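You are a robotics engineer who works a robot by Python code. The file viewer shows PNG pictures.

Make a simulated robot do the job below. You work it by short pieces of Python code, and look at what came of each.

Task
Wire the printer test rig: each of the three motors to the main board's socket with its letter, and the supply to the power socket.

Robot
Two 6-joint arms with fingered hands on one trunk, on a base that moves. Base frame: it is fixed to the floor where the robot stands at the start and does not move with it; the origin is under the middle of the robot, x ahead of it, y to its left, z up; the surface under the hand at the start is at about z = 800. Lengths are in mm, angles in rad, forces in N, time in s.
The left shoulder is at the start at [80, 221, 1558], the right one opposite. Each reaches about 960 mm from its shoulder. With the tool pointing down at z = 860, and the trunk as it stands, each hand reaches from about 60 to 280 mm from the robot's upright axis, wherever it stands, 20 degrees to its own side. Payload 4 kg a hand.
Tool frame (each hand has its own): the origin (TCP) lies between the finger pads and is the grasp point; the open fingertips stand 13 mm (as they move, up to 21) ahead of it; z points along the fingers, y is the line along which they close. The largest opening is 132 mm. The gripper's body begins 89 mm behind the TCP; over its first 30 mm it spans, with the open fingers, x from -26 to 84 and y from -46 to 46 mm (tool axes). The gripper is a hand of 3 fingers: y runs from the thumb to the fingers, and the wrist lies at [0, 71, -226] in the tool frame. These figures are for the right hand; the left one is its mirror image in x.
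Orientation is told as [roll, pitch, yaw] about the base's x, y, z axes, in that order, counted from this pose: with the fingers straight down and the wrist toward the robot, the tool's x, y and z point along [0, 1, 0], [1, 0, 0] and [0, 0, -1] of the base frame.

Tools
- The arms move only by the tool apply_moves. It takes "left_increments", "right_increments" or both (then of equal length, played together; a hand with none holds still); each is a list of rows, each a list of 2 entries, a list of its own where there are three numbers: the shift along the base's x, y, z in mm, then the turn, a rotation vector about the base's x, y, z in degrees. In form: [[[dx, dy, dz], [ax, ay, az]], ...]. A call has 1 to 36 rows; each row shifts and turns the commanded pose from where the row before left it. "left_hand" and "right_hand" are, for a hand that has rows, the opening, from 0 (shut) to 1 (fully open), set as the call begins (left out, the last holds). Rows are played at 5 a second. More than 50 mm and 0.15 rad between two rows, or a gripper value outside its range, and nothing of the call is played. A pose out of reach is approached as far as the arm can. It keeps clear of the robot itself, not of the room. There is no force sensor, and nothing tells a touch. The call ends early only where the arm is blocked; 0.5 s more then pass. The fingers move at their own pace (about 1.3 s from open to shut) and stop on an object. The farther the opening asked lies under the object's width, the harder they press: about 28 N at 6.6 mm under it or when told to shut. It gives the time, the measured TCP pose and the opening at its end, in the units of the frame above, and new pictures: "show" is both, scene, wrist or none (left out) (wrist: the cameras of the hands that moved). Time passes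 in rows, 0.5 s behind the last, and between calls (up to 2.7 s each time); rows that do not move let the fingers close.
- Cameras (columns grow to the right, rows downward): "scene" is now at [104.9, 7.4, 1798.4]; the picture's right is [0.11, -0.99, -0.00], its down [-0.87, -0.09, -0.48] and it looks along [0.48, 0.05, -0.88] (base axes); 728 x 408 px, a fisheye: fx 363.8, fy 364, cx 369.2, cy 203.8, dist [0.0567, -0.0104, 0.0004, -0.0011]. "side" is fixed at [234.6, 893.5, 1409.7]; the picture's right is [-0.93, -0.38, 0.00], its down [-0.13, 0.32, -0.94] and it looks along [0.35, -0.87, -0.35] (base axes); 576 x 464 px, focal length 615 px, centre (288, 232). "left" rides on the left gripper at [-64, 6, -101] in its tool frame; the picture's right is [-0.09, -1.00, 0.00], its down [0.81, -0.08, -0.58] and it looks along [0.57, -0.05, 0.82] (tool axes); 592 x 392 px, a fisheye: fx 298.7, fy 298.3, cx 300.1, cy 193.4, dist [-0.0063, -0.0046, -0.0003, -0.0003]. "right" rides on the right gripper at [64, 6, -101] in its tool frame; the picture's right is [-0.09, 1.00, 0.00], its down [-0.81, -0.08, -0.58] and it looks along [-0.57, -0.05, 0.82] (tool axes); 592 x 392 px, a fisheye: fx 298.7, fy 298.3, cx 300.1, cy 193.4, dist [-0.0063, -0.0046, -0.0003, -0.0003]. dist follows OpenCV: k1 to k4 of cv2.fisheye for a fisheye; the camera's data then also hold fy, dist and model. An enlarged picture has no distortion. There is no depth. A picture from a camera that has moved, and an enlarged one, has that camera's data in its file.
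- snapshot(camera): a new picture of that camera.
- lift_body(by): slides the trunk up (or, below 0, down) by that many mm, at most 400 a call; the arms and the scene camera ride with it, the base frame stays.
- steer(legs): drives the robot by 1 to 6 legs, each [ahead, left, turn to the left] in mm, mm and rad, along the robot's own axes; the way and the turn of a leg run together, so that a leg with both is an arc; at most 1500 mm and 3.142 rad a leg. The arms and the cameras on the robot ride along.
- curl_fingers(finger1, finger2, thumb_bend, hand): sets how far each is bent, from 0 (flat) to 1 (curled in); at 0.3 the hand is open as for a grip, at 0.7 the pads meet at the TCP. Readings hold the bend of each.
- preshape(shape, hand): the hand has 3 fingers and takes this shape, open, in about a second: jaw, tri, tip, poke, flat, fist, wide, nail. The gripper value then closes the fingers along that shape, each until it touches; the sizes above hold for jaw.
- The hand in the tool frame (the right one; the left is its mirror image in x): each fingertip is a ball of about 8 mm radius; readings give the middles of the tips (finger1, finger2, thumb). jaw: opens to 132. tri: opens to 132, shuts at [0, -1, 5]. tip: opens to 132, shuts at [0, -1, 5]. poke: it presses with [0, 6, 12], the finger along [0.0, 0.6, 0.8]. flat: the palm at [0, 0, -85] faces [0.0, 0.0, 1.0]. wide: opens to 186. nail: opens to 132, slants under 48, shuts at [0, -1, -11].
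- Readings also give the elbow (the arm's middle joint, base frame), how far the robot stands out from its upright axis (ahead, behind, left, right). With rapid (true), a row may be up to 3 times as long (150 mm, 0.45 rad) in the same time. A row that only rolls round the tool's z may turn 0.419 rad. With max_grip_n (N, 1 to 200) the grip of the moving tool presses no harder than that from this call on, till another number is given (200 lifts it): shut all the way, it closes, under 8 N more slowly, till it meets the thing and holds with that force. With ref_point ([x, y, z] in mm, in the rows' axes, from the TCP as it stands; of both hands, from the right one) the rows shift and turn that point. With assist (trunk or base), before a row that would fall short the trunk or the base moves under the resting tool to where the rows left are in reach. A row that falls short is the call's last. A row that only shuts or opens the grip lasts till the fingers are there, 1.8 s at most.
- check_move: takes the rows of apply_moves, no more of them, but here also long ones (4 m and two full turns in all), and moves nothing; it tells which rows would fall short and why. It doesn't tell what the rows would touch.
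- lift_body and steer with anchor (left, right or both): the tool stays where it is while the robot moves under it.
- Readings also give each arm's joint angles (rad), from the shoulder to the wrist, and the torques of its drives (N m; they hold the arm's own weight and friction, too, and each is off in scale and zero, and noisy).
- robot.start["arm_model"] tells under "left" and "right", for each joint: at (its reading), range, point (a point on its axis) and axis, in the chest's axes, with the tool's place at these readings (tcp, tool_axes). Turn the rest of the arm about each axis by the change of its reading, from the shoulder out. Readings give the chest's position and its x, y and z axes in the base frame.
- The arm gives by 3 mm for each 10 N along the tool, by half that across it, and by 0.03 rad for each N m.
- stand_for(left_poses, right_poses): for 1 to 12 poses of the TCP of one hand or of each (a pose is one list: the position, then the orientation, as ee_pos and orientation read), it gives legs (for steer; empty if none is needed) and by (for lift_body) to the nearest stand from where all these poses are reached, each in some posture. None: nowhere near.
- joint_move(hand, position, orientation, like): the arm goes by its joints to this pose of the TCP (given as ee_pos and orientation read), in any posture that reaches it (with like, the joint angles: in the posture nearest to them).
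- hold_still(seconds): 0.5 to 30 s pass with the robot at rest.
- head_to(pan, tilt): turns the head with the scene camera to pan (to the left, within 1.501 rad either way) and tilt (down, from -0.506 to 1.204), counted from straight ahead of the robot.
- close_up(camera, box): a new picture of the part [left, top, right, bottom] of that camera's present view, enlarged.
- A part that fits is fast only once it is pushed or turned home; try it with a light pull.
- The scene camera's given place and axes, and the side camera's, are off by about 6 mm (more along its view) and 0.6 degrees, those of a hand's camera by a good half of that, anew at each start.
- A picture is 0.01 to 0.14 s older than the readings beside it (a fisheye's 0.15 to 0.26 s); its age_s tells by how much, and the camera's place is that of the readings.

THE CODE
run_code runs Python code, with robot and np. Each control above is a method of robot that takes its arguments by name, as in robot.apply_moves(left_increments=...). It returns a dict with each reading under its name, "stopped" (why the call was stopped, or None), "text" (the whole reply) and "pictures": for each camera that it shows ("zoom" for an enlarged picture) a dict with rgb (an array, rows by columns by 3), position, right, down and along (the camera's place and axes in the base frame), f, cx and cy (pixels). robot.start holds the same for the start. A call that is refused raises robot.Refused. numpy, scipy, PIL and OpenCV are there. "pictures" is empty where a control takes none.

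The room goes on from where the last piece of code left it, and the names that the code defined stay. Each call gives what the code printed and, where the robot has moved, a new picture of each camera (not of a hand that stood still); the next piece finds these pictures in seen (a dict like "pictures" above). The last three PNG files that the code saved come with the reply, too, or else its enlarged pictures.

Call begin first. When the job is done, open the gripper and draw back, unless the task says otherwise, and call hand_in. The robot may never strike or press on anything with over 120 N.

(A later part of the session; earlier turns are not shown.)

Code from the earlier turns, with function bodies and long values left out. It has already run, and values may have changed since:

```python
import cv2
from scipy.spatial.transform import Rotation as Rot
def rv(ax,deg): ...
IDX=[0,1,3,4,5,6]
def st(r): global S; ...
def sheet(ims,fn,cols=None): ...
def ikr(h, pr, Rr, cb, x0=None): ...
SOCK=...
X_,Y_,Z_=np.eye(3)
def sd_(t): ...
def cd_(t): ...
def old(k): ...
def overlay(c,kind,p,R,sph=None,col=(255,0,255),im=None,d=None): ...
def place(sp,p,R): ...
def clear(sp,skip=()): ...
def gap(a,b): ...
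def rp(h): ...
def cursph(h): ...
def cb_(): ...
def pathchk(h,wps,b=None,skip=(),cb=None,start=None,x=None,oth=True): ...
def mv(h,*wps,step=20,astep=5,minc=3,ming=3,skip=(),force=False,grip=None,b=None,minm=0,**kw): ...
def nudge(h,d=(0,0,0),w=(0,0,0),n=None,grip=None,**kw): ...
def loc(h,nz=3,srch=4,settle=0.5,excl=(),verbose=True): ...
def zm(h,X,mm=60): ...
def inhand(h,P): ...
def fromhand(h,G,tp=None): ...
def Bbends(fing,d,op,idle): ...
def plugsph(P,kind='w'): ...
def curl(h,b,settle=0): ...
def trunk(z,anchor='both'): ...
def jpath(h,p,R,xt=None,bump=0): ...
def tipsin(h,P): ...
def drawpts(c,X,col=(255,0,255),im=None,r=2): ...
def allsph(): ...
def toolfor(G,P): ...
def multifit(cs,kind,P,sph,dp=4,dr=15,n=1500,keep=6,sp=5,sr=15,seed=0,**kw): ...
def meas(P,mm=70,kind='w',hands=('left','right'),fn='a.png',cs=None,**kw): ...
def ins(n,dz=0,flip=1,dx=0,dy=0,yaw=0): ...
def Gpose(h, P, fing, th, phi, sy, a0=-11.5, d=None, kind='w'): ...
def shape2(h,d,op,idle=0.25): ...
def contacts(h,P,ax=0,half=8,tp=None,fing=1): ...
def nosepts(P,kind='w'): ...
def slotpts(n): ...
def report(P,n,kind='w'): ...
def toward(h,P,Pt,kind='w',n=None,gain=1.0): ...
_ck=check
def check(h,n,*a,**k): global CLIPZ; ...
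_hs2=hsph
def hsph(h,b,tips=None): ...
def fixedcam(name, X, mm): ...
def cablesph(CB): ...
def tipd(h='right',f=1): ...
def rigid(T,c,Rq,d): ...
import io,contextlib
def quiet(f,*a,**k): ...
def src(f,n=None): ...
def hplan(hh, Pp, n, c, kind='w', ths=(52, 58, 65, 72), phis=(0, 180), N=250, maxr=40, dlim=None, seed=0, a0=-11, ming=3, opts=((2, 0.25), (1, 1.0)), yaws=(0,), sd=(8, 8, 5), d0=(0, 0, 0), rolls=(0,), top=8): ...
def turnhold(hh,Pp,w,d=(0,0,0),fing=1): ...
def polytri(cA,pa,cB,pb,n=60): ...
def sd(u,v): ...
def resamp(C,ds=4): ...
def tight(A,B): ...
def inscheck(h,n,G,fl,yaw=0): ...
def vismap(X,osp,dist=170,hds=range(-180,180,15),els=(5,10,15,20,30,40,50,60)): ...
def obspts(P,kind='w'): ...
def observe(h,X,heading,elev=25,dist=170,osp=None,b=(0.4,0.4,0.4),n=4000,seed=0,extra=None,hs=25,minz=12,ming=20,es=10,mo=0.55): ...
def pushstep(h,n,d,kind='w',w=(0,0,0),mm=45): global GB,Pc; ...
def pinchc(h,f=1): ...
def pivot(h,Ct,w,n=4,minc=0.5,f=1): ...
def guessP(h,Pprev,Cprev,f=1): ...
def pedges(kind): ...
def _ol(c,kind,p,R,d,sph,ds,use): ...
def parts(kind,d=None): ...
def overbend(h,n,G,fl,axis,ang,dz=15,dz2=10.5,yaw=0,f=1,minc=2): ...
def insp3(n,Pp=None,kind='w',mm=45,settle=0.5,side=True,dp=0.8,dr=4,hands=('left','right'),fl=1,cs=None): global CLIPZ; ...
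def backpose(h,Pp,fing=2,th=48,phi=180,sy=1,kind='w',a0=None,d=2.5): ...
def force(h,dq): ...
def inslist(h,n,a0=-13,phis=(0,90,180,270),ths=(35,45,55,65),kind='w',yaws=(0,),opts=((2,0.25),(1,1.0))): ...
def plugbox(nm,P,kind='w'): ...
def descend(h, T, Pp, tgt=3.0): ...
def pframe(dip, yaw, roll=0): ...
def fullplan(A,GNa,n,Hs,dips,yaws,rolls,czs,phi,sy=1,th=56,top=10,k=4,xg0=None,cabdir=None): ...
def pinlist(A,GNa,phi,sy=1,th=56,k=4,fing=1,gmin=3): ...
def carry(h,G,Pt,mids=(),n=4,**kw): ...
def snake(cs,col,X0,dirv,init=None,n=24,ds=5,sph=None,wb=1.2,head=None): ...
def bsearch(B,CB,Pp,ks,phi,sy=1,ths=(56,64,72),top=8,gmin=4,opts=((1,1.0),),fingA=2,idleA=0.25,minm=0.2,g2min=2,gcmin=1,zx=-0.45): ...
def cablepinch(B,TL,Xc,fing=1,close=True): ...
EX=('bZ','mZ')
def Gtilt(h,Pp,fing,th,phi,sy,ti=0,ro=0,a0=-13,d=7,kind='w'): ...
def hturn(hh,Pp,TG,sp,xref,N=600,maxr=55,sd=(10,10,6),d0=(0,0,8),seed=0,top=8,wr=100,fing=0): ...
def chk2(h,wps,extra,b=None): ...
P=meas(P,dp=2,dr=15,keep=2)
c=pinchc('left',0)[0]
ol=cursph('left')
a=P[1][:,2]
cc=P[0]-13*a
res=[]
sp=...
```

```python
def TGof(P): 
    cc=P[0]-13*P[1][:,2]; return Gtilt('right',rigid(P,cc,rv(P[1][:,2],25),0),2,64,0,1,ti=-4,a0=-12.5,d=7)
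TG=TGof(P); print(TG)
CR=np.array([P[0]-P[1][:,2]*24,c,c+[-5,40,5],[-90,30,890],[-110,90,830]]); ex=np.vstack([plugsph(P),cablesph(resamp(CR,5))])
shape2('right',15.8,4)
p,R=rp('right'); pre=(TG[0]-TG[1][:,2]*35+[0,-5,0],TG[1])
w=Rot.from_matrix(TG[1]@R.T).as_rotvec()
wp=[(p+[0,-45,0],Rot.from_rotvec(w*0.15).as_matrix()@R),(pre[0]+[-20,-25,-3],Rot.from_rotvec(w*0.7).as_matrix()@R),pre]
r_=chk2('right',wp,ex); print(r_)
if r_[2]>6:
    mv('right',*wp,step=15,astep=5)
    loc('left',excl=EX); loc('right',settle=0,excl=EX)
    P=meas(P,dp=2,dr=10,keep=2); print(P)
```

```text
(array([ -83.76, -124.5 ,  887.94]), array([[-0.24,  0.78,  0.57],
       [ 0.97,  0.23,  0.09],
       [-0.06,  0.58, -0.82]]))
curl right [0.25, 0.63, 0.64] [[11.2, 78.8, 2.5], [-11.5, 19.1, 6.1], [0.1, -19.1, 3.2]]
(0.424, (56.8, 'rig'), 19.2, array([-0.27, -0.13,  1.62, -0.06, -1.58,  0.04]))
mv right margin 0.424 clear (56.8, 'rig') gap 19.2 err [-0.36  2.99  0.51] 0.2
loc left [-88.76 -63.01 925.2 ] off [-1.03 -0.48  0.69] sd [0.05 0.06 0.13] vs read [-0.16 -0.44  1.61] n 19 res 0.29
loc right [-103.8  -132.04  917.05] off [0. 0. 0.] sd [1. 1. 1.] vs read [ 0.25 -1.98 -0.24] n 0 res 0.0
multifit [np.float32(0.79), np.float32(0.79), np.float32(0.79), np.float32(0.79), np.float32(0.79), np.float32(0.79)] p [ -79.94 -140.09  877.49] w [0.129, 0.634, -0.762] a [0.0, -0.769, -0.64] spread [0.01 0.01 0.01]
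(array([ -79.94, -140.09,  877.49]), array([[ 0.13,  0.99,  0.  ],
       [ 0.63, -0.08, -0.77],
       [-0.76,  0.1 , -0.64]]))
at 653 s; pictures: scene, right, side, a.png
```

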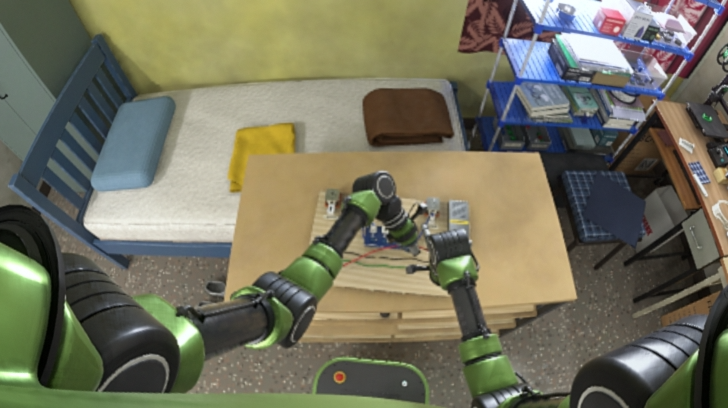

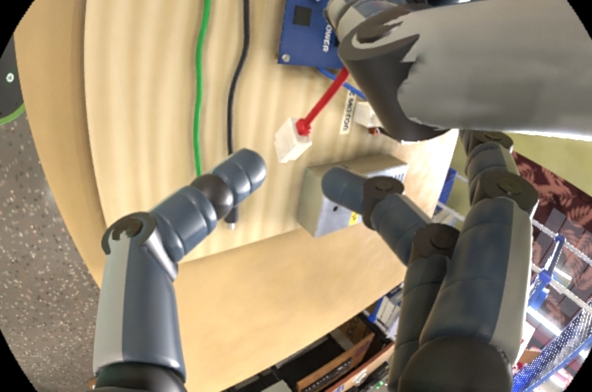

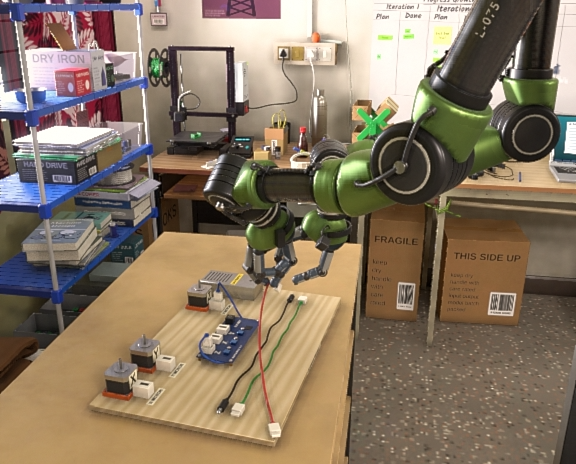

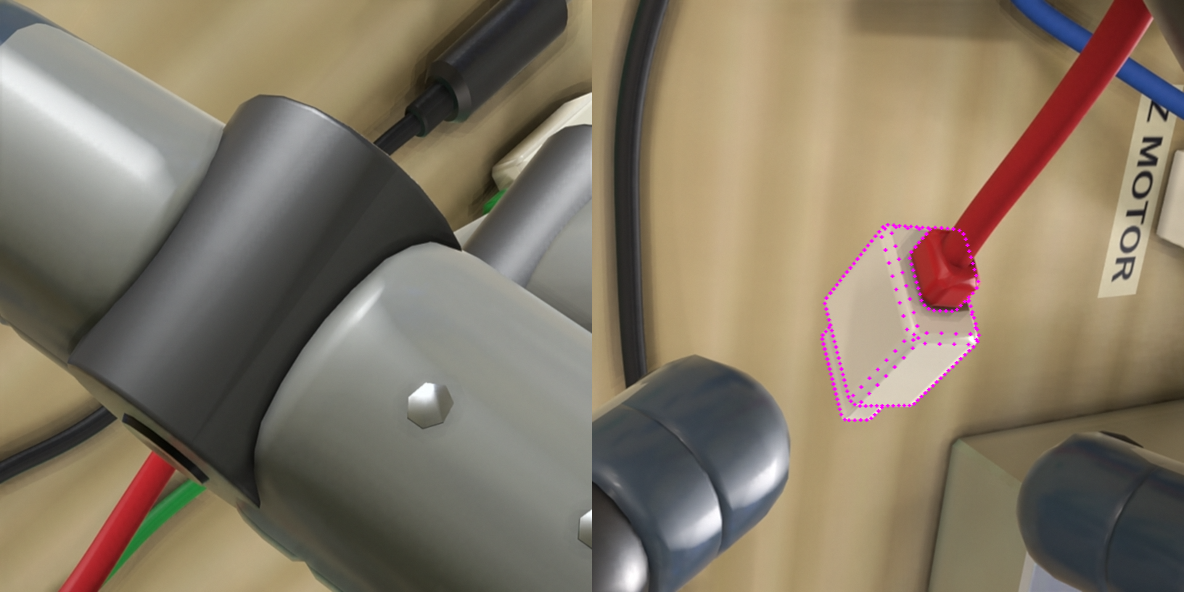

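```python
TG=TGof(P)
mv('right',(TG[0]-TG[1][:,2]*12,TG[1]),step=6,ming=3); loc('right',excl=EX,verbose=False)
P=meas(P,dp=1.5,dr=6,keep=2,hands=('right',)); TG=TGof(P)
mv('right',TG,step=4,ming=2); loc('right',excl=EX); loc('left',settle=0,excl=EX)
P=meas(P,dp=1.5,dr=6,keep=2,hands=('right',),fn=None); print(tipsin('right',P), TGof(P)[0]-rp('right')[0])
sheet([meas.ims[0],zm('left',P[0],120)['rgb']],'a.png',2)
```

```text
mv right margin 0.437 clear (62.3, 'rig') gap 12.2 err [-1.27  1.43 -0.51] 0.3
multifit [np.float32(0.77), np.float32(0.77), np.float32(0.77), np.float32(0.77), np.float32(0.77), np.float32(0.77)] p [ -80.63 -139.25  876.83] w [0.133, 0.635, -0.761] a [-0.005, -0.767, -0.642] spread [0.02 0.03 0.04]
mv right margin 0.47 clear (51.7, 'rig') gap 5.5 err [-1.72  1.49 -0.74] 0.4
loc right [ -84.19 -123.82  887.66] off [ 0.3  -0.31  0.74] sd [0.65 0.61 0.55] vs read [ 1.17 -0.61  0.47] n 2 res 0.16
loc left [-88.43 -62.94 925.07] off [-0.71 -0.42  0.57] sd [0.05 0.06 0.13] vs read [ 0.16 -0.38  1.48] n 19 res 0.27
multifit [np.float32(0.79), np.float32(0.79), np.float32(0.79), np.float32(0.79), np.float32(0.79), np.float32(0.79)] p [ -80.37 -139.46  876.87] w [0.138, 0.636, -0.759] a [-0.002, -0.767, -0.642] spread [0.03 0.04 0.05]
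[[ -1.85  57.56 -69.41]
 [ -4.24  18.62 -18.11]
 [  6.71 -18.38  -7.05]] [-0.11 -0.79  1.21]
at 657 s; pictures: scene, right, side, a.png
```

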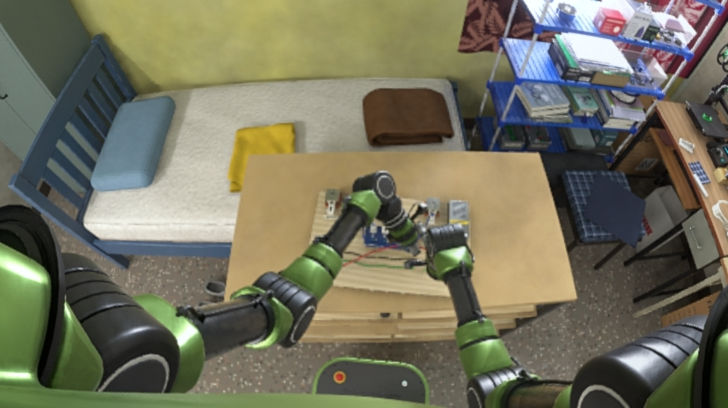

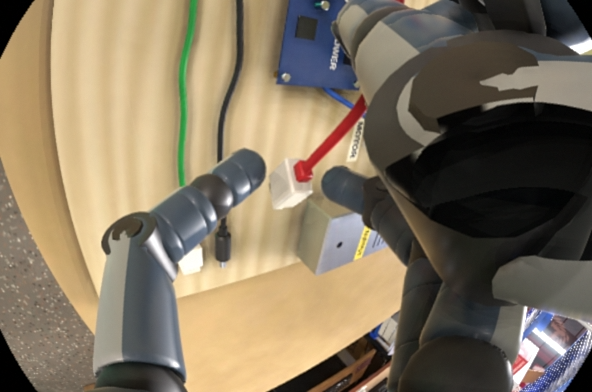

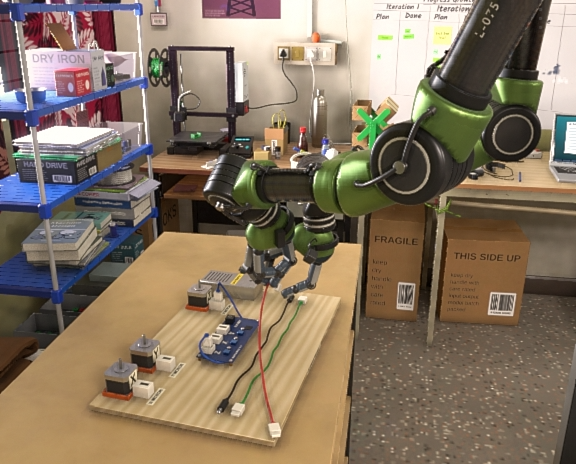

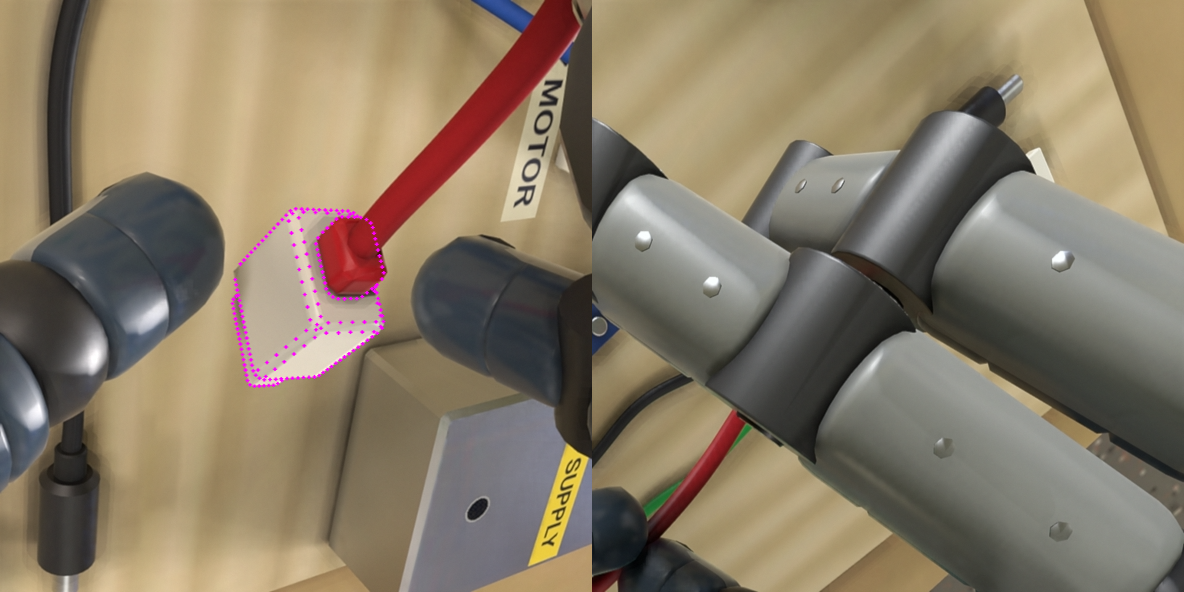

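```python
nudge('right',[-0.1,-1.0,1.2],n=2,max_grip_n=28); loc('right',excl=EX,verbose=False)
P=meas(P,dp=1,dr=4,keep=2,hands=('right',),fn=None); print(contacts('right',P,ax=1,half=5,fing=2))
im0=meas.ims[0]
curl('right',[None,0.76,0.69],0.6); curl('right',[None,None,0.73],0.6); print('tipd',tipd('right',1))
loc('right',settle=0,excl=EX,verbose=False)
cc=P[0]-13*P[1][:,2]; P=meas(rigid(P,cc,rv(P[1][:,2],20),0),dp=2,dr=14,keep=2,hands=('right',),fn=None); print(tipsin('right',P))
sheet([im0,meas.ims[0]],'a.png',2)
```

```text
multifit [np.float32(0.79), np.float32(0.79), np.float32(0.79), np.float32(0.79), np.float32(0.79), np.float32(0.79)] p [ -81.05 -138.08  878.16] w [0.135, 0.635, -0.761] a [-0.004, -0.767, -0.641] spread [0.01 0.01 0.02]
[[ -5.5   12.3  -14.86  11.78]
 [  4.93 -13.3   -9.99 -13.57]]
curl right [0.25, 0.73, 0.68] [[11.2, 78.8, 2.5], [-12.2, 2.6, 0.3], [0.7, -11.2, 4.1]]
curl right [0.25, 0.73, 0.7] [[11.2, 78.8, 2.5], [-12.2, 2.6, 0.3], [0.5, -11.7, 6.3]]
tipd 20.0
multifit [np.float32(0.53), np.float32(0.53), np.float32(0.52), np.float32(0.51), np.float32(0.51), np.float32(0.51)] p [ -85.35 -136.3   877.67] w [0.329, 0.648, -0.687] a [-0.244, -0.645, -0.725] spread [1.53 0.36 0.37]
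[[ 11.68  40.69 -82.39]
 [ -6.66   5.2  -13.18]
 [  4.48  -9.42  -6.33]]
at 661 s; pictures: scene, right, side, a.png
```

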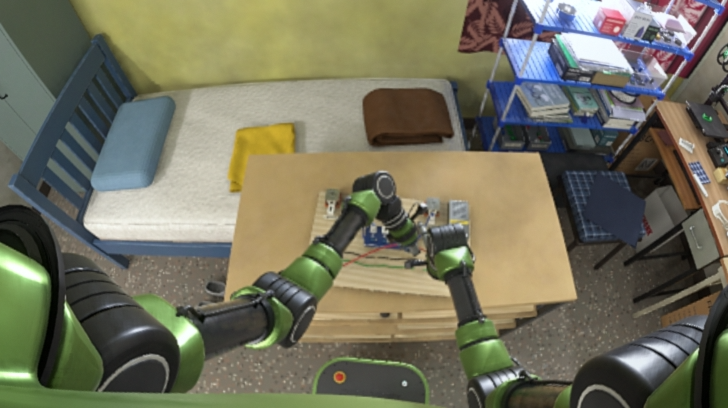

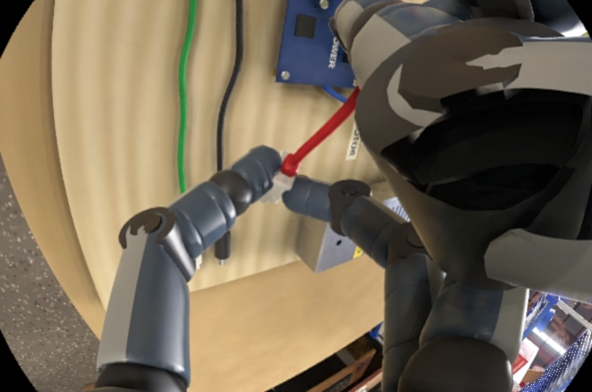

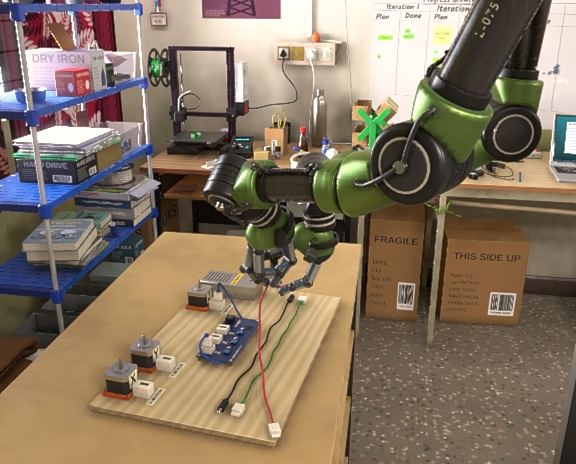

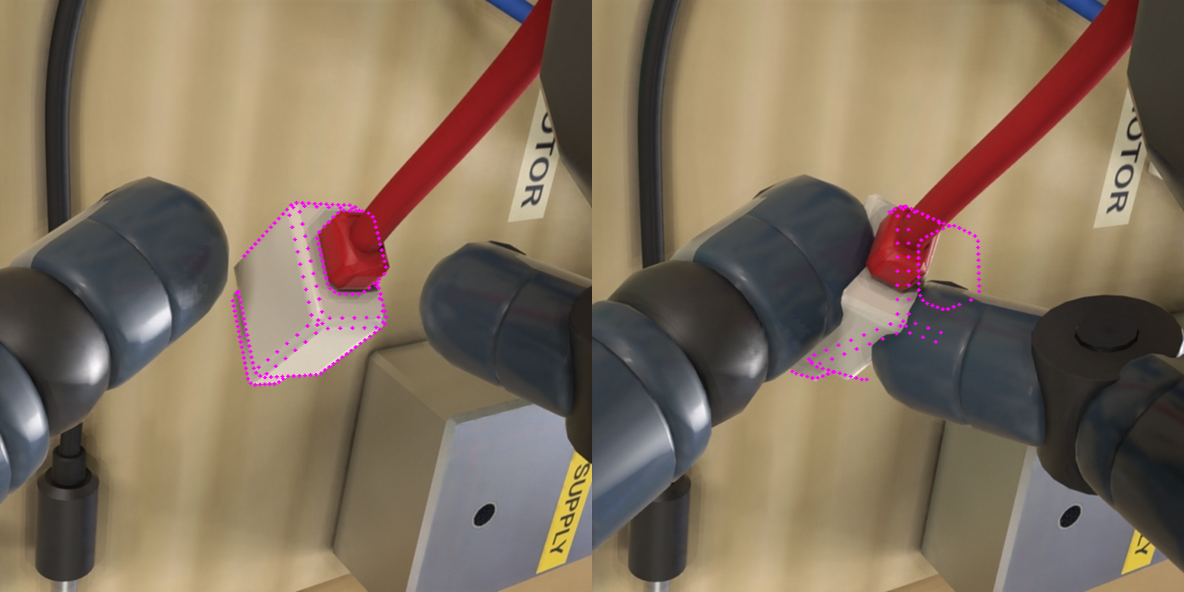

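```python
src(tight); src(pinchc); src(multifit)
C,u=pinchc('right',1); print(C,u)
```

```text
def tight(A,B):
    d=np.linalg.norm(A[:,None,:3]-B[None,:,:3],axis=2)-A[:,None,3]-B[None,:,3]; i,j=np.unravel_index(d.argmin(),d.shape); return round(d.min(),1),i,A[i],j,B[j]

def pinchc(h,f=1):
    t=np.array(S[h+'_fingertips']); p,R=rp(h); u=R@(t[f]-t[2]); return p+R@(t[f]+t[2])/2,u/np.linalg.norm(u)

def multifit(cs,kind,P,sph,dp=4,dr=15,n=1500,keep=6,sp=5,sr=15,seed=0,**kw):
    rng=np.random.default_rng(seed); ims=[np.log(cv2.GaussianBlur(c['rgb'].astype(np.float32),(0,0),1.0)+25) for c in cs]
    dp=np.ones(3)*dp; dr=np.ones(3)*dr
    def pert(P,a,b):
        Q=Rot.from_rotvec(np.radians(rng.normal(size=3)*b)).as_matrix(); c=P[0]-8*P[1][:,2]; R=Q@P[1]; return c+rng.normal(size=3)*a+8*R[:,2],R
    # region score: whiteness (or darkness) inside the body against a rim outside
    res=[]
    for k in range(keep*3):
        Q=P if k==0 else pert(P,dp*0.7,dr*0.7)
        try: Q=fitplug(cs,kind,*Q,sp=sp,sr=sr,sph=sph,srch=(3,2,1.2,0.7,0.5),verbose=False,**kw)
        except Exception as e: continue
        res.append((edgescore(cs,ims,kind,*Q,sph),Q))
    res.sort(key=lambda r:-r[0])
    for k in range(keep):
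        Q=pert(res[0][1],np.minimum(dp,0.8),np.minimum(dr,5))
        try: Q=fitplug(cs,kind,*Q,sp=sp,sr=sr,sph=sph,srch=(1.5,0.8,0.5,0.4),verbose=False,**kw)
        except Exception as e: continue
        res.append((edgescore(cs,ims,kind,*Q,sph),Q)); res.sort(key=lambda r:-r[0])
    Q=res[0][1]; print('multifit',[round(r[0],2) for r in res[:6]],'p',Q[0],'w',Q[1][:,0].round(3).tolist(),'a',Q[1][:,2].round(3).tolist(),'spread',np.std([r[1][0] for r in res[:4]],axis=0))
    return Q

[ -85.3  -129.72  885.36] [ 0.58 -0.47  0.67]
at 661 s; pictures: none, as the robot has not moved
```

```python
def pinchfit(h,a_guess,f=1,cs=None,a0s=(-10,-13,-15),ths=(-20,0,20),sgn=1,fn='a.png'):
    C,u=pinchc(h,f); u=u*sgn; best=[]; cs=cs or [zm(h,C,70)]; sph=allsph()
    for t_ in ths:
        a=a_guess-u*(a_guess@u); a/=np.linalg.norm(a); a=rv(u,t_)@a; R=np.array([np.cross(u,a),u,a]).T
        for a0 in a0s:
            buf=io.StringIO()
            with contextlib.redirect_stdout(buf): Q=multifit(cs,'w',(C-a0*a,R),sph,dp=2,dr=6,keep=1)
            best.append((float(buf.getvalue().split('np.float32(')[1].split(')')[0]),Q))
    best.sort(key=lambda b:-b[0]); print([b[0] for b in best])
    Q=meas(best[0][1],cs=cs,dp=1,dr=4,keep=2,fn=fn); print(tipsin(h,Q)); return Q
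P=pinchfit('right',np.array([0,-0.767,-0.641]))
```

```text
[0.75, 0.75, 0.68, 0.67, 0.65, 0.65, 0.63, 0.62, 0.54]
multifit [np.float32(0.75), np.float32(0.75), np.float32(0.75), np.float32(0.75), np.float32(0.75), np.float32(0.75)] p [ -84.99 -137.17  876.37] w [0.591, 0.533, -0.605] a [0.031, -0.765, -0.644] spread [0.05 0.05 0.08]
[[ 26.51  58.43 -68.12]
 [ -4.74  10.65 -12.19]
 [  1.32  -7.93 -10.59]]
at 661 s; pictures: a.png
```

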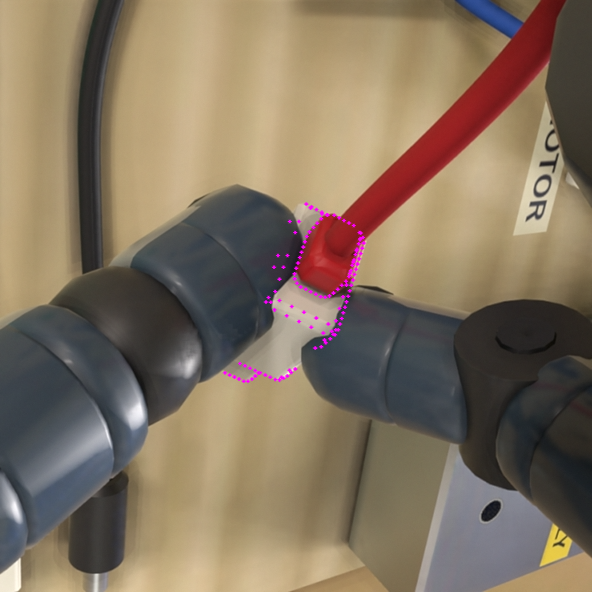

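```python
GB=inhand('right',P); p,R=rp('left'); print(R[:,2], tight(cursph('left'),cursph('right')))
wp=[(p+[4,8,9],R),(p+[10,35,35],R),(p+[10,90,70],R)]
print(pathchk('left',wp,b=[0.66,1,0.67]))
curl('left',[0.675,None,0.68],0.3)
mv('left',*wp,step=10,ming=2)
loc('right',excl=EX); loc('left',settle=0,excl=EX)
P=meas(fromhand('right',GB),dp=1,dr=6,keep=2); GB=inhand('right',P); print(tipsin('right',P),S['right_fingertips'])
```

```text
[ 0.06 -0.2  -0.98] (np.float64(6.3), np.int64(59), array([-120.17,  -79.29,  981.93,   12.73]), np.int64(85), array([-158.98,  -69.51,  983.22,   21.  ]))
(0.103, (90.7, 'chips'), 5.5, array([-0.21,  0.22,  1.42,  0.79, -1.9 ,  1.08]))
Traceback (most recent call last):
  File "code239", line 4, in <module>
    curl('left',[0.675,None,0.68],0.3)
    ~~~~^^^^^^^^^^^^^^^^^^^^^^^^^^^^^^
  File "code39", line 4, in curl
    if settle: r=st(robot.hold_still(seconds=settle))
                    ~~~~~~~~~~~~~~~~^^^^^^^^^^^^^^^^
Refused: 0.3 is not a number from 0.5 to 30
at 662 s; pictures: scene, left, side
```

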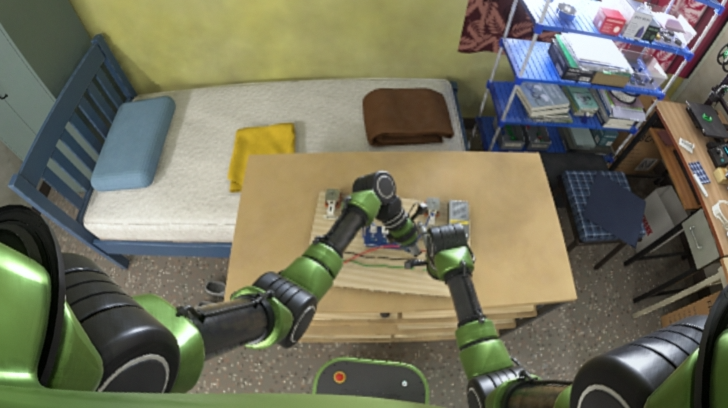

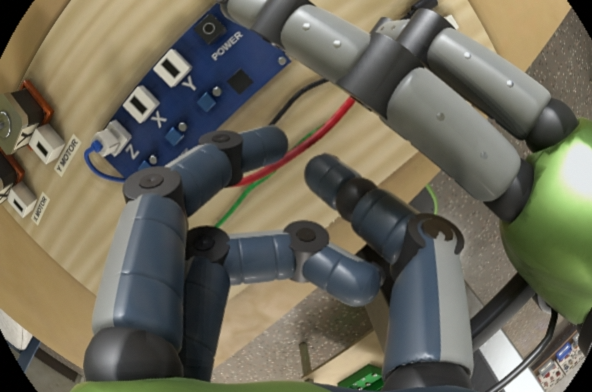

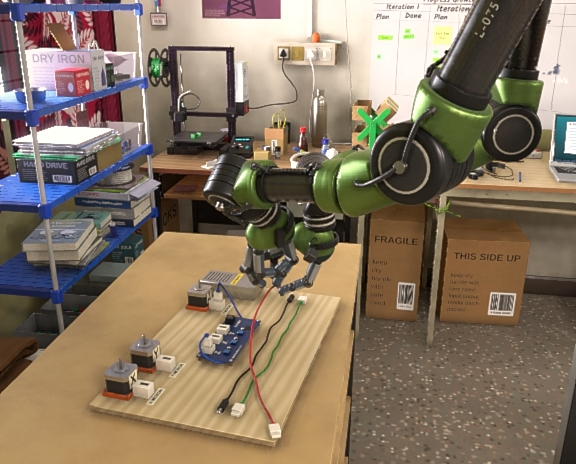

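```python
mv('left',*wp,step=10,ming=2)
loc('right',excl=EX); loc('left',settle=0,excl=EX)
P=meas(fromhand('right',GB),dp=1,dr=6,keep=2); GB=inhand('right',P); print(tipsin('right',P),S['right_fingertips'])
for fl in (-1,): inscheck('right','bX',GB,fl)
```

```text
mv left margin 0.103 clear (91.5, 'chips') gap 5.5 err [-0.32 -0.46 -0.58] 0.2
loc right [ -84.69 -124.23  889.76] off [ 0.32 -1.14 -0.75] sd [0.22 0.04 0.23] vs read [ 0.45 -0.29  0.17] n 8 res 0.16
loc left [-78.82  26.78 994.42] off [-0.46 -0.33  0.09] sd [0.06 0.06 0.18] vs read [-0.16  0.3  -0.37] n 18 res 0.09
multifit [np.float32(0.78), np.float32(0.78), np.float32(0.78), np.float32(0.78), np.float32(0.78), np.float32(0.78)] p [ -83.9  -138.41  874.95] w [0.578, 0.534, -0.617] a [0.043, -0.775, -0.631] spread [0.   0.02 0.03]
[[ 24.39  59.81 -67.96]
 [ -5.7   10.45 -12.78]
 [  0.68  -8.05 -11.56]] [[11.2, 78.8, 2.5], [-12.2, 2.6, 0.3], [0.5, -11.7, 6.3]]
ins bX [ -2.01  -1.52 852.5 ] z [ 0.89 -0.01 -0.46] [(74, (2.5, 'bX')), (73, (2.8, 'bX')), (90, (3.5, 'bX'))] (array([-0.5 ,  0.14,  0.83,  0.91, -0.26,  0.36]), np.float64(0.5293321763963912))
at 666 s; pictures: scene, left, side, a.png
```

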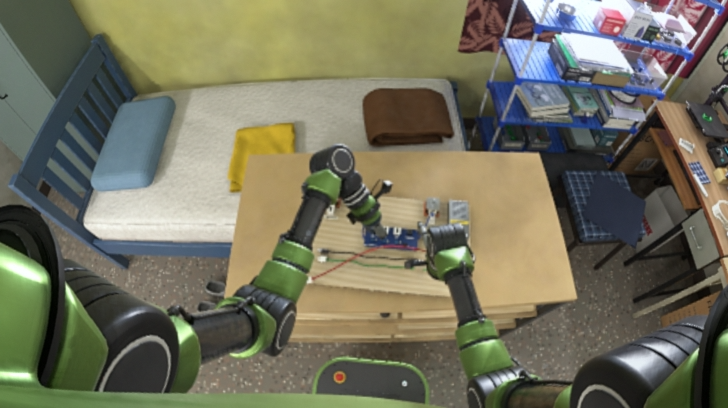

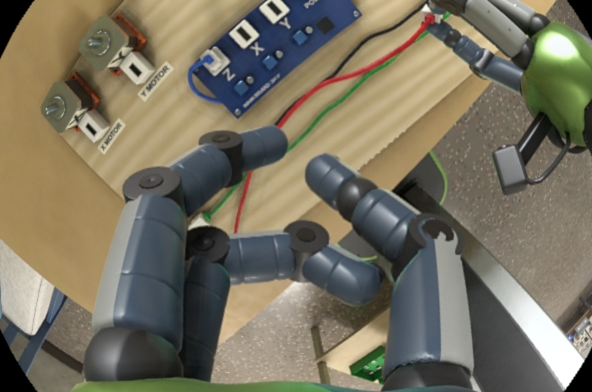

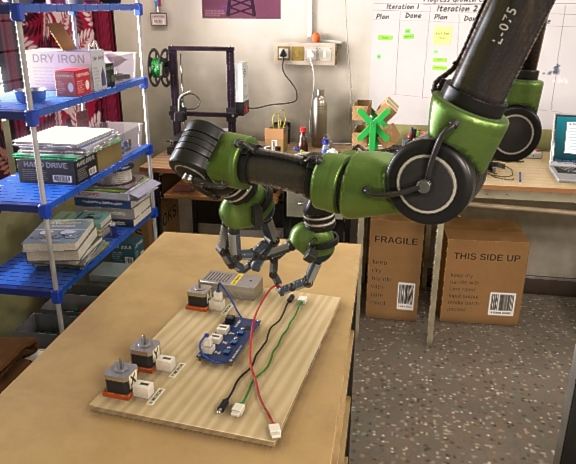

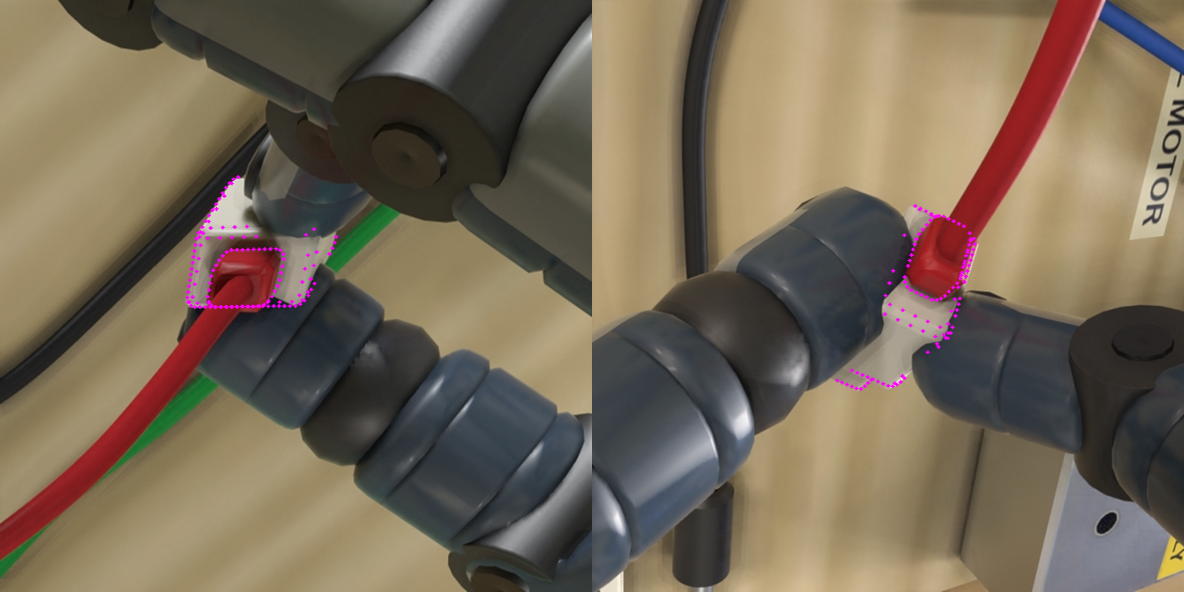

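```python
P1=(np.array([-62,-170,890.]),ins('bX',0,-1,yaw=10)[1])
wp=carry('right',GB,P1,n=5); print(pathchk('right',wp))
mv('right',*wp,step=10,astep=4)
Ti=toolfor(GB,ins('bX',9,-1)); osp=place(hsph('right',S['right_bend'],S['right_fingertips']),*Ti)
CRb=np.array([[0,0,865],[-3,5,895],[-15,25,905],[-35,55,885],[-60,90,835],[-120,160,815]])
pts=np.vstack([nosepts(ins('bX',8.4,-1)),SOCK['bX']+[[7,0,0],[0,2.7,0],[0,-2.7,0]]])
ob=observe('left',pts,20,63,170,osp=osp,extra=cablesph(resamp(CRb,6)),b=tuple(S['left_bend']),hs=20,es=8)
sheet([fixedcam('side',np.array([-80,60,840.]),400)['rgb']],'a.png',1)
```

```text
(0.511, (60.7, 'rig'), 70.6, array([ 0.13, -0.22,  1.43,  0.91, -0.97, -0.09]))
mv right margin 0.511 clear (60.7, 'rig') gap 70.6 err [-0.2  -1.28  0.42] 0.2
observe 752 [ 13.98  57.35 224.13   0.78] [-0.22  0.7   0.46  1.07 -0.97  2.01] 0.16
side off [1.14 2.67 0.  ] 15 [0.65 0.42 0.  ]
at 670 s; pictures: scene, right, side, a.png
```

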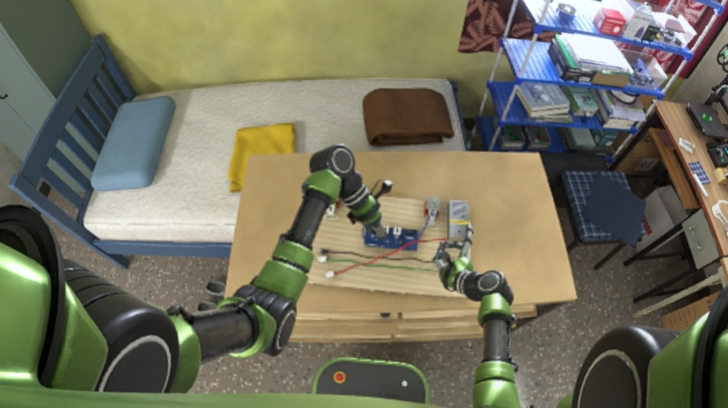

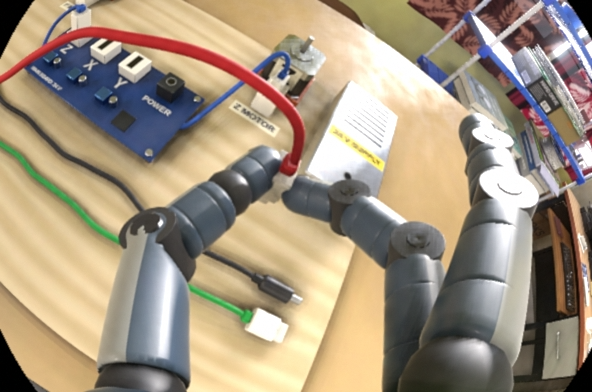

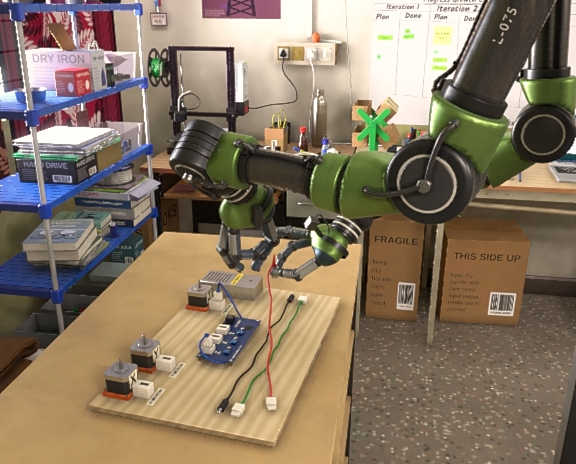

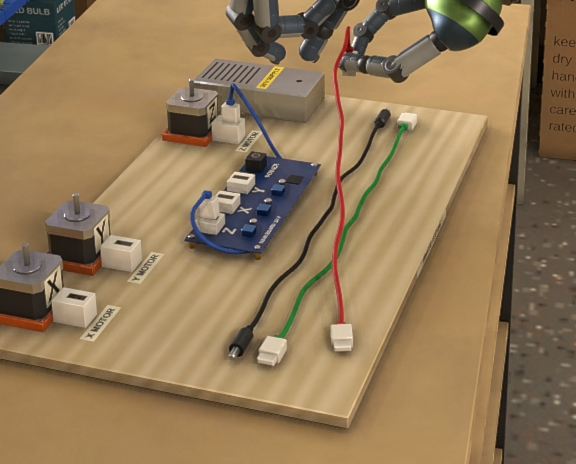

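```python
trunk(1530)
ob=observe('left',pts,20,62,170,osp=osp,extra=cablesph(resamp(CRb,6)),b=tuple(S['left_bend']),hs=18,es=8,n=5000,mo=0.5); print(ob[0],ob[1][:,2])
wp=jpath('left',*ob,bump=10); print(pathchk('left',wp))
```

```text
trunk [-568.24   -6.59 1530.59    0.23]
observe 991 [ 14.24  57.99 180.62   0.78] [-0.35  0.59  0.75  0.12 -1.41  1.67] 0.45
[ 36.93  92.08 902.03] [ 0.07  0.55 -0.83]
(0.059, (30.7, 'loopZ'), 124.5, array([-0.35,  0.59,  0.75,  0.12, -1.41,  1.67]))
at 671 s; pictures: scene, side
```

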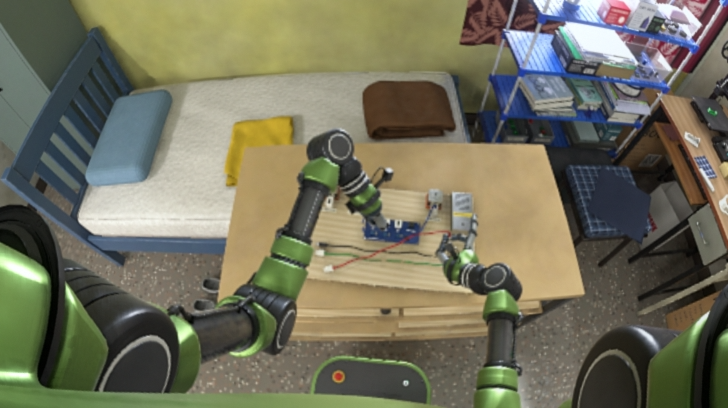

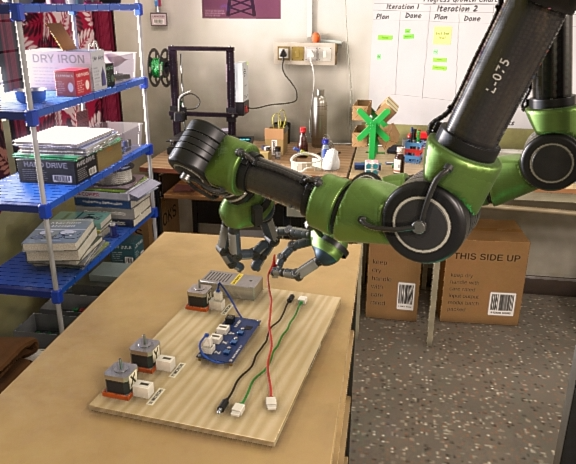

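```python
mv('left',*wp,step=25,astep=6)
wp=carry('right',GB,ins('bX',32,-1),mids=[(np.array([-15,-100,900.]),ins('bX',0,-1,yaw=5)[1]),(np.array([5,-30,890.]),ins('bX',0,-1)[1])],n=3); print(pathchk('right',wp))
mv('right',*wp,step=10,astep=4)
loc('right',excl=EX); loc('left',settle=0,excl=EX)
P=meas(fromhand('right',GB),dp=1,dr=8,keep=2,fn=None); GB=inhand('right',P); print(tipsin('right',P)); report(P,'bX')
sheet(meas.ims+[cv2.resize(fixedcam('side',np.array([-80,60,840.]),400)['rgb'],(592,477))],'a.png',3)
```

```text
mv left margin 0.059 clear (30.7, 'loopZ') gap 124.5 err [-1.03  0.79  0.06] 0.3
(0.887, (20.0, 'relbZ'), 26.8, array([-0.5 , -0.01,  1.29,  0.43, -0.51,  0.87]))
mv right margin 0.887 clear (20.0, 'relbZ') gap 26.8 err [-1.12  1.68 -1.01] 0.2
loc right [ -1.64  -0.4  883.57] off [-0.14 -0.42 -0.22] sd [0.07 0.05 0.09] vs read [ 1.39 -0.54  0.18] n 13 res 0.15
loc left [ 36.33  92.69 902.27] off [ 0.05 -0.08  0.3 ] sd [0.06 0.06 0.11] vs read [-0.95  0.07  1.78] n 10 res 0.28
multifit [np.float32(0.81), np.float32(0.81), np.float32(0.81), np.float32(0.8), np.float32(0.8), np.float32(0.8)] p [ -0.11   1.17 863.33] w [0.999, -0.044, -0.01] a [-0.009, 0.004, -1.0] spread [0.   0.01 0.07]
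[[ 27.01  58.56 -68.08]
 [ -4.91  10.66 -12.64]
 [  0.67  -8.1  -11.41]]
tip-slot [-0.18  1.2  24.3 ] seat gap 31.2 tilt x,y [-0.54  0.21] yaw -2.5
side off [0.96 2.7  0.  ] 9 [0.49 0.44 0.  ]
at 680 s; pictures: scene, right, left, side, a.png
```

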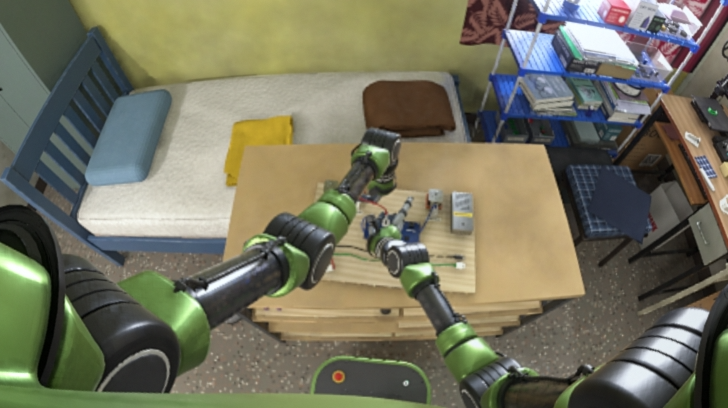

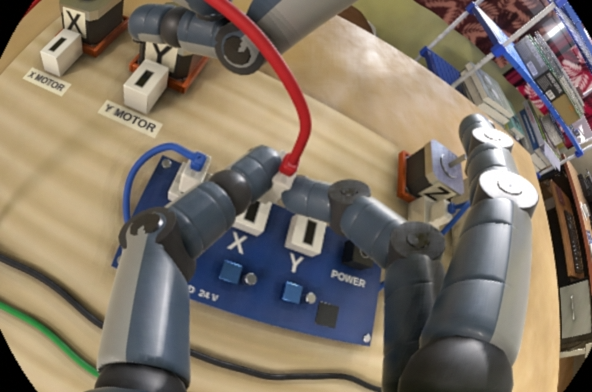

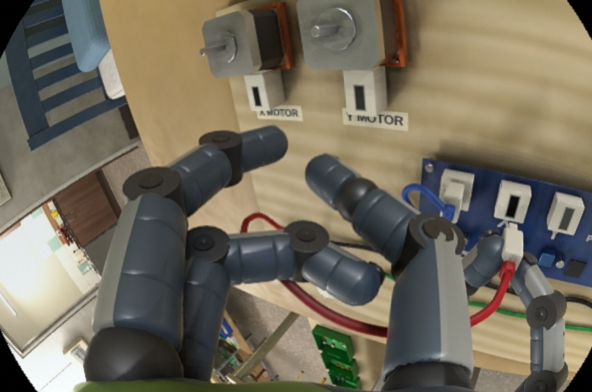

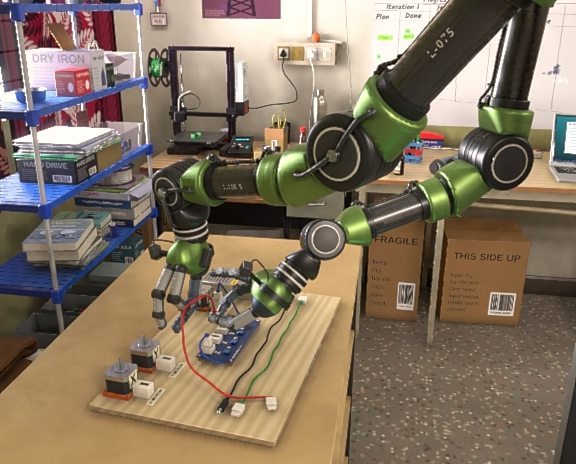

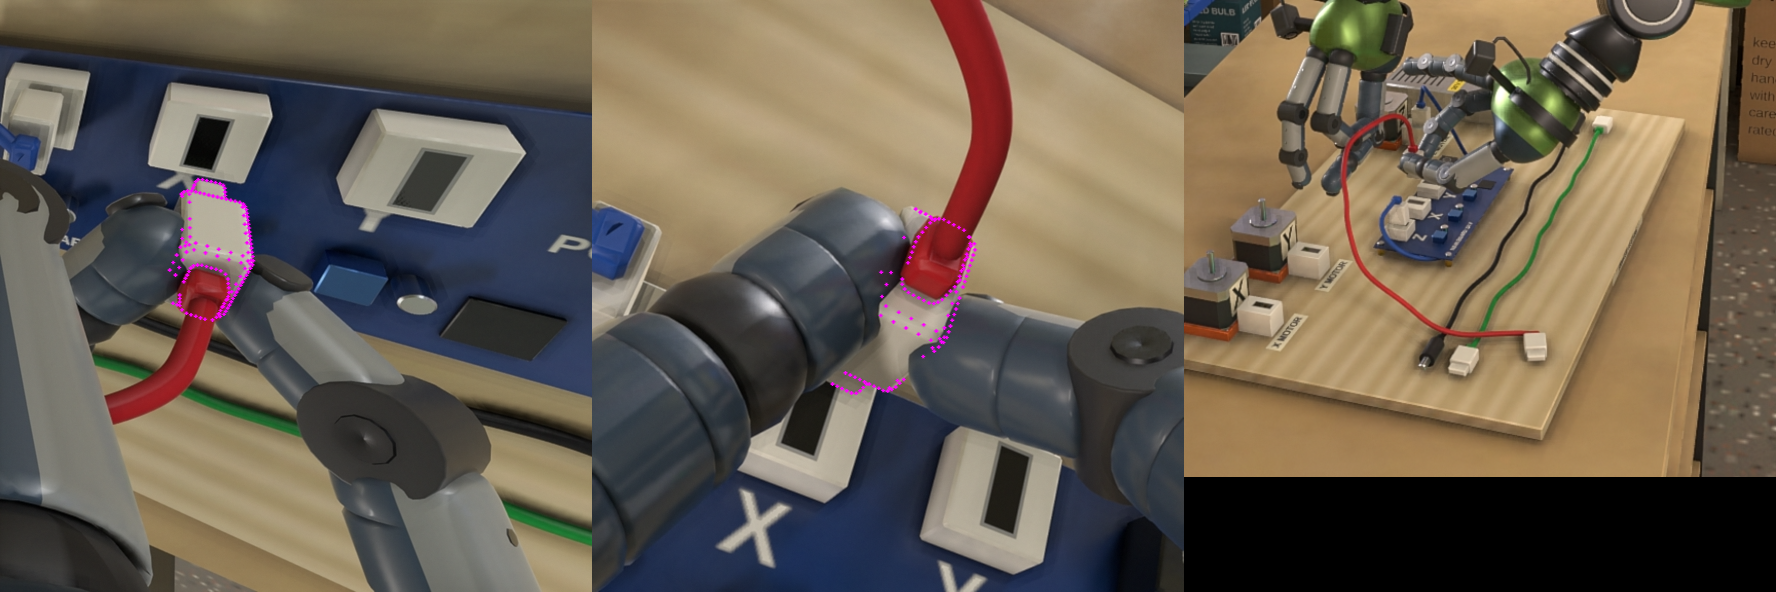

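```python
src(_ck)
toward('right',P,ins('bX',10,-1),n=6); P=check('right','bX','w'); GB=inhand('right',P)
toward('right',P,ins('bX',8.4,-1)); P=check('right','bX','w'); GB=inhand('right',P)
```

```text
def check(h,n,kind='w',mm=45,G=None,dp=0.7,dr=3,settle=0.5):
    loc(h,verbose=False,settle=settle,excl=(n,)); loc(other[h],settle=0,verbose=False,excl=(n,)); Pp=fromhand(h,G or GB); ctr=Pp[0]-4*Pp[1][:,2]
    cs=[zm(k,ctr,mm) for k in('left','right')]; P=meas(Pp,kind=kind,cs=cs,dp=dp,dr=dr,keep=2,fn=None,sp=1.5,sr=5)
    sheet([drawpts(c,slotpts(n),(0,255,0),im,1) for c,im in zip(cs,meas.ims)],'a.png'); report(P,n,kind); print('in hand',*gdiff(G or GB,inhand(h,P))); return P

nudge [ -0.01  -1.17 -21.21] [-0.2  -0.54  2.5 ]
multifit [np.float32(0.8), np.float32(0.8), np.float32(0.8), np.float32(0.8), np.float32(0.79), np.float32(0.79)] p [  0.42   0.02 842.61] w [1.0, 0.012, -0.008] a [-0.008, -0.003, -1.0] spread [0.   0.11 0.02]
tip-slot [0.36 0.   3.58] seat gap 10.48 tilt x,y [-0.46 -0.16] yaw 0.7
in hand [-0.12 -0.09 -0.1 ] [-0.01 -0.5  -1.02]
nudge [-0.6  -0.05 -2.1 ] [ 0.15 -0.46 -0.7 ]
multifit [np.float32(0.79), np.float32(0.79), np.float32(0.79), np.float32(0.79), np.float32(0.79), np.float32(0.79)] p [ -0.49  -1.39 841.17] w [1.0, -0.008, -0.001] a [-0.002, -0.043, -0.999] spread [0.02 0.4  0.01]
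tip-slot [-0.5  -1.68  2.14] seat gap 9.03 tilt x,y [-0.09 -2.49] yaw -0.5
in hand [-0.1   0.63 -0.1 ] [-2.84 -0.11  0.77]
at 684 s; pictures: scene, right, side, a.png
```

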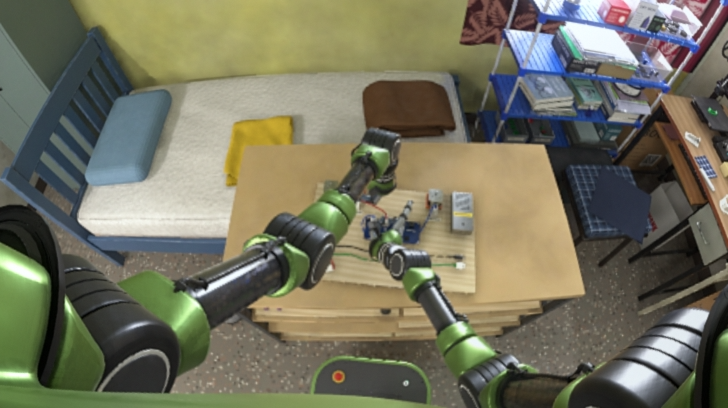

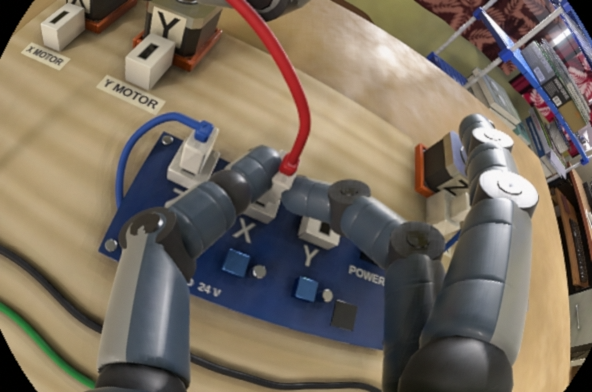

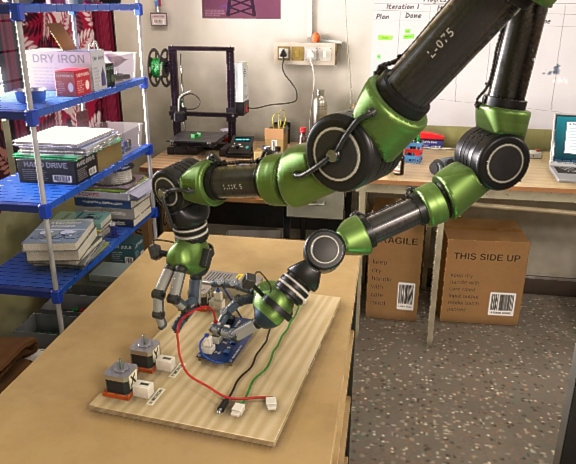

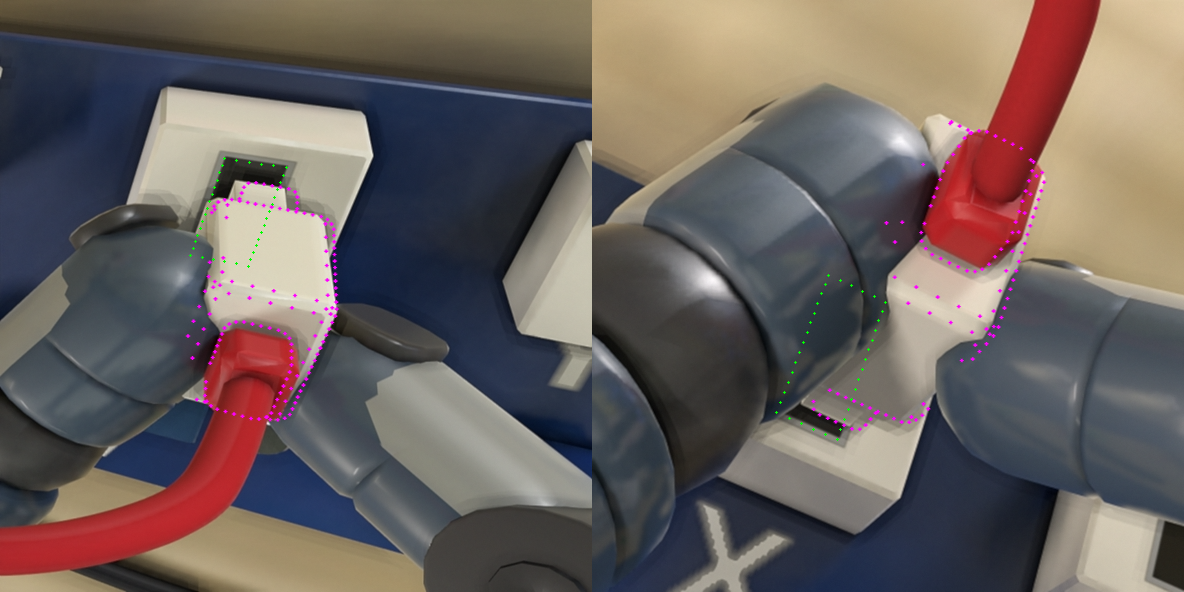

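```python
cs=meas.cs; CLIPZ=SOCK['bX'][2]
P0=(P[0]+[0,0.7,0],ins('bX',0,-1)[1])
Q=meas(P0,cs=cs,dp=0.4,dr=1.5,keep=3,fn=None,sp=0.8,sr=2); CLIPZ=0; report(Q,'bX')
c2=zm('left',SOCK['bX']+[3,0,5],22)
sheet([drawpts(cs[0],slotpts('bX'),(0,255,0),meas.ims[0],1),drawpts(c2,slotpts('bX'),(0,255,0),overlay(c2,'w',*Q,sph=allsph()),1)],'a.png',2)
```

```text
multifit [np.float32(0.79), np.float32(0.79), np.float32(0.79), np.float32(0.79), np.float32(0.79), np.float32(0.79)] p [ -0.43  -0.48 841.12] w [0.999, -0.036, -0.0] a [-0.0, -0.0, -1.0] spread [0.   0.   0.02]
tip-slot [-0.44 -0.48  2.09] seat gap 8.99 tilt x,y [-0.01 -0.01] yaw -2.1
at 684 s; pictures: a.png
```

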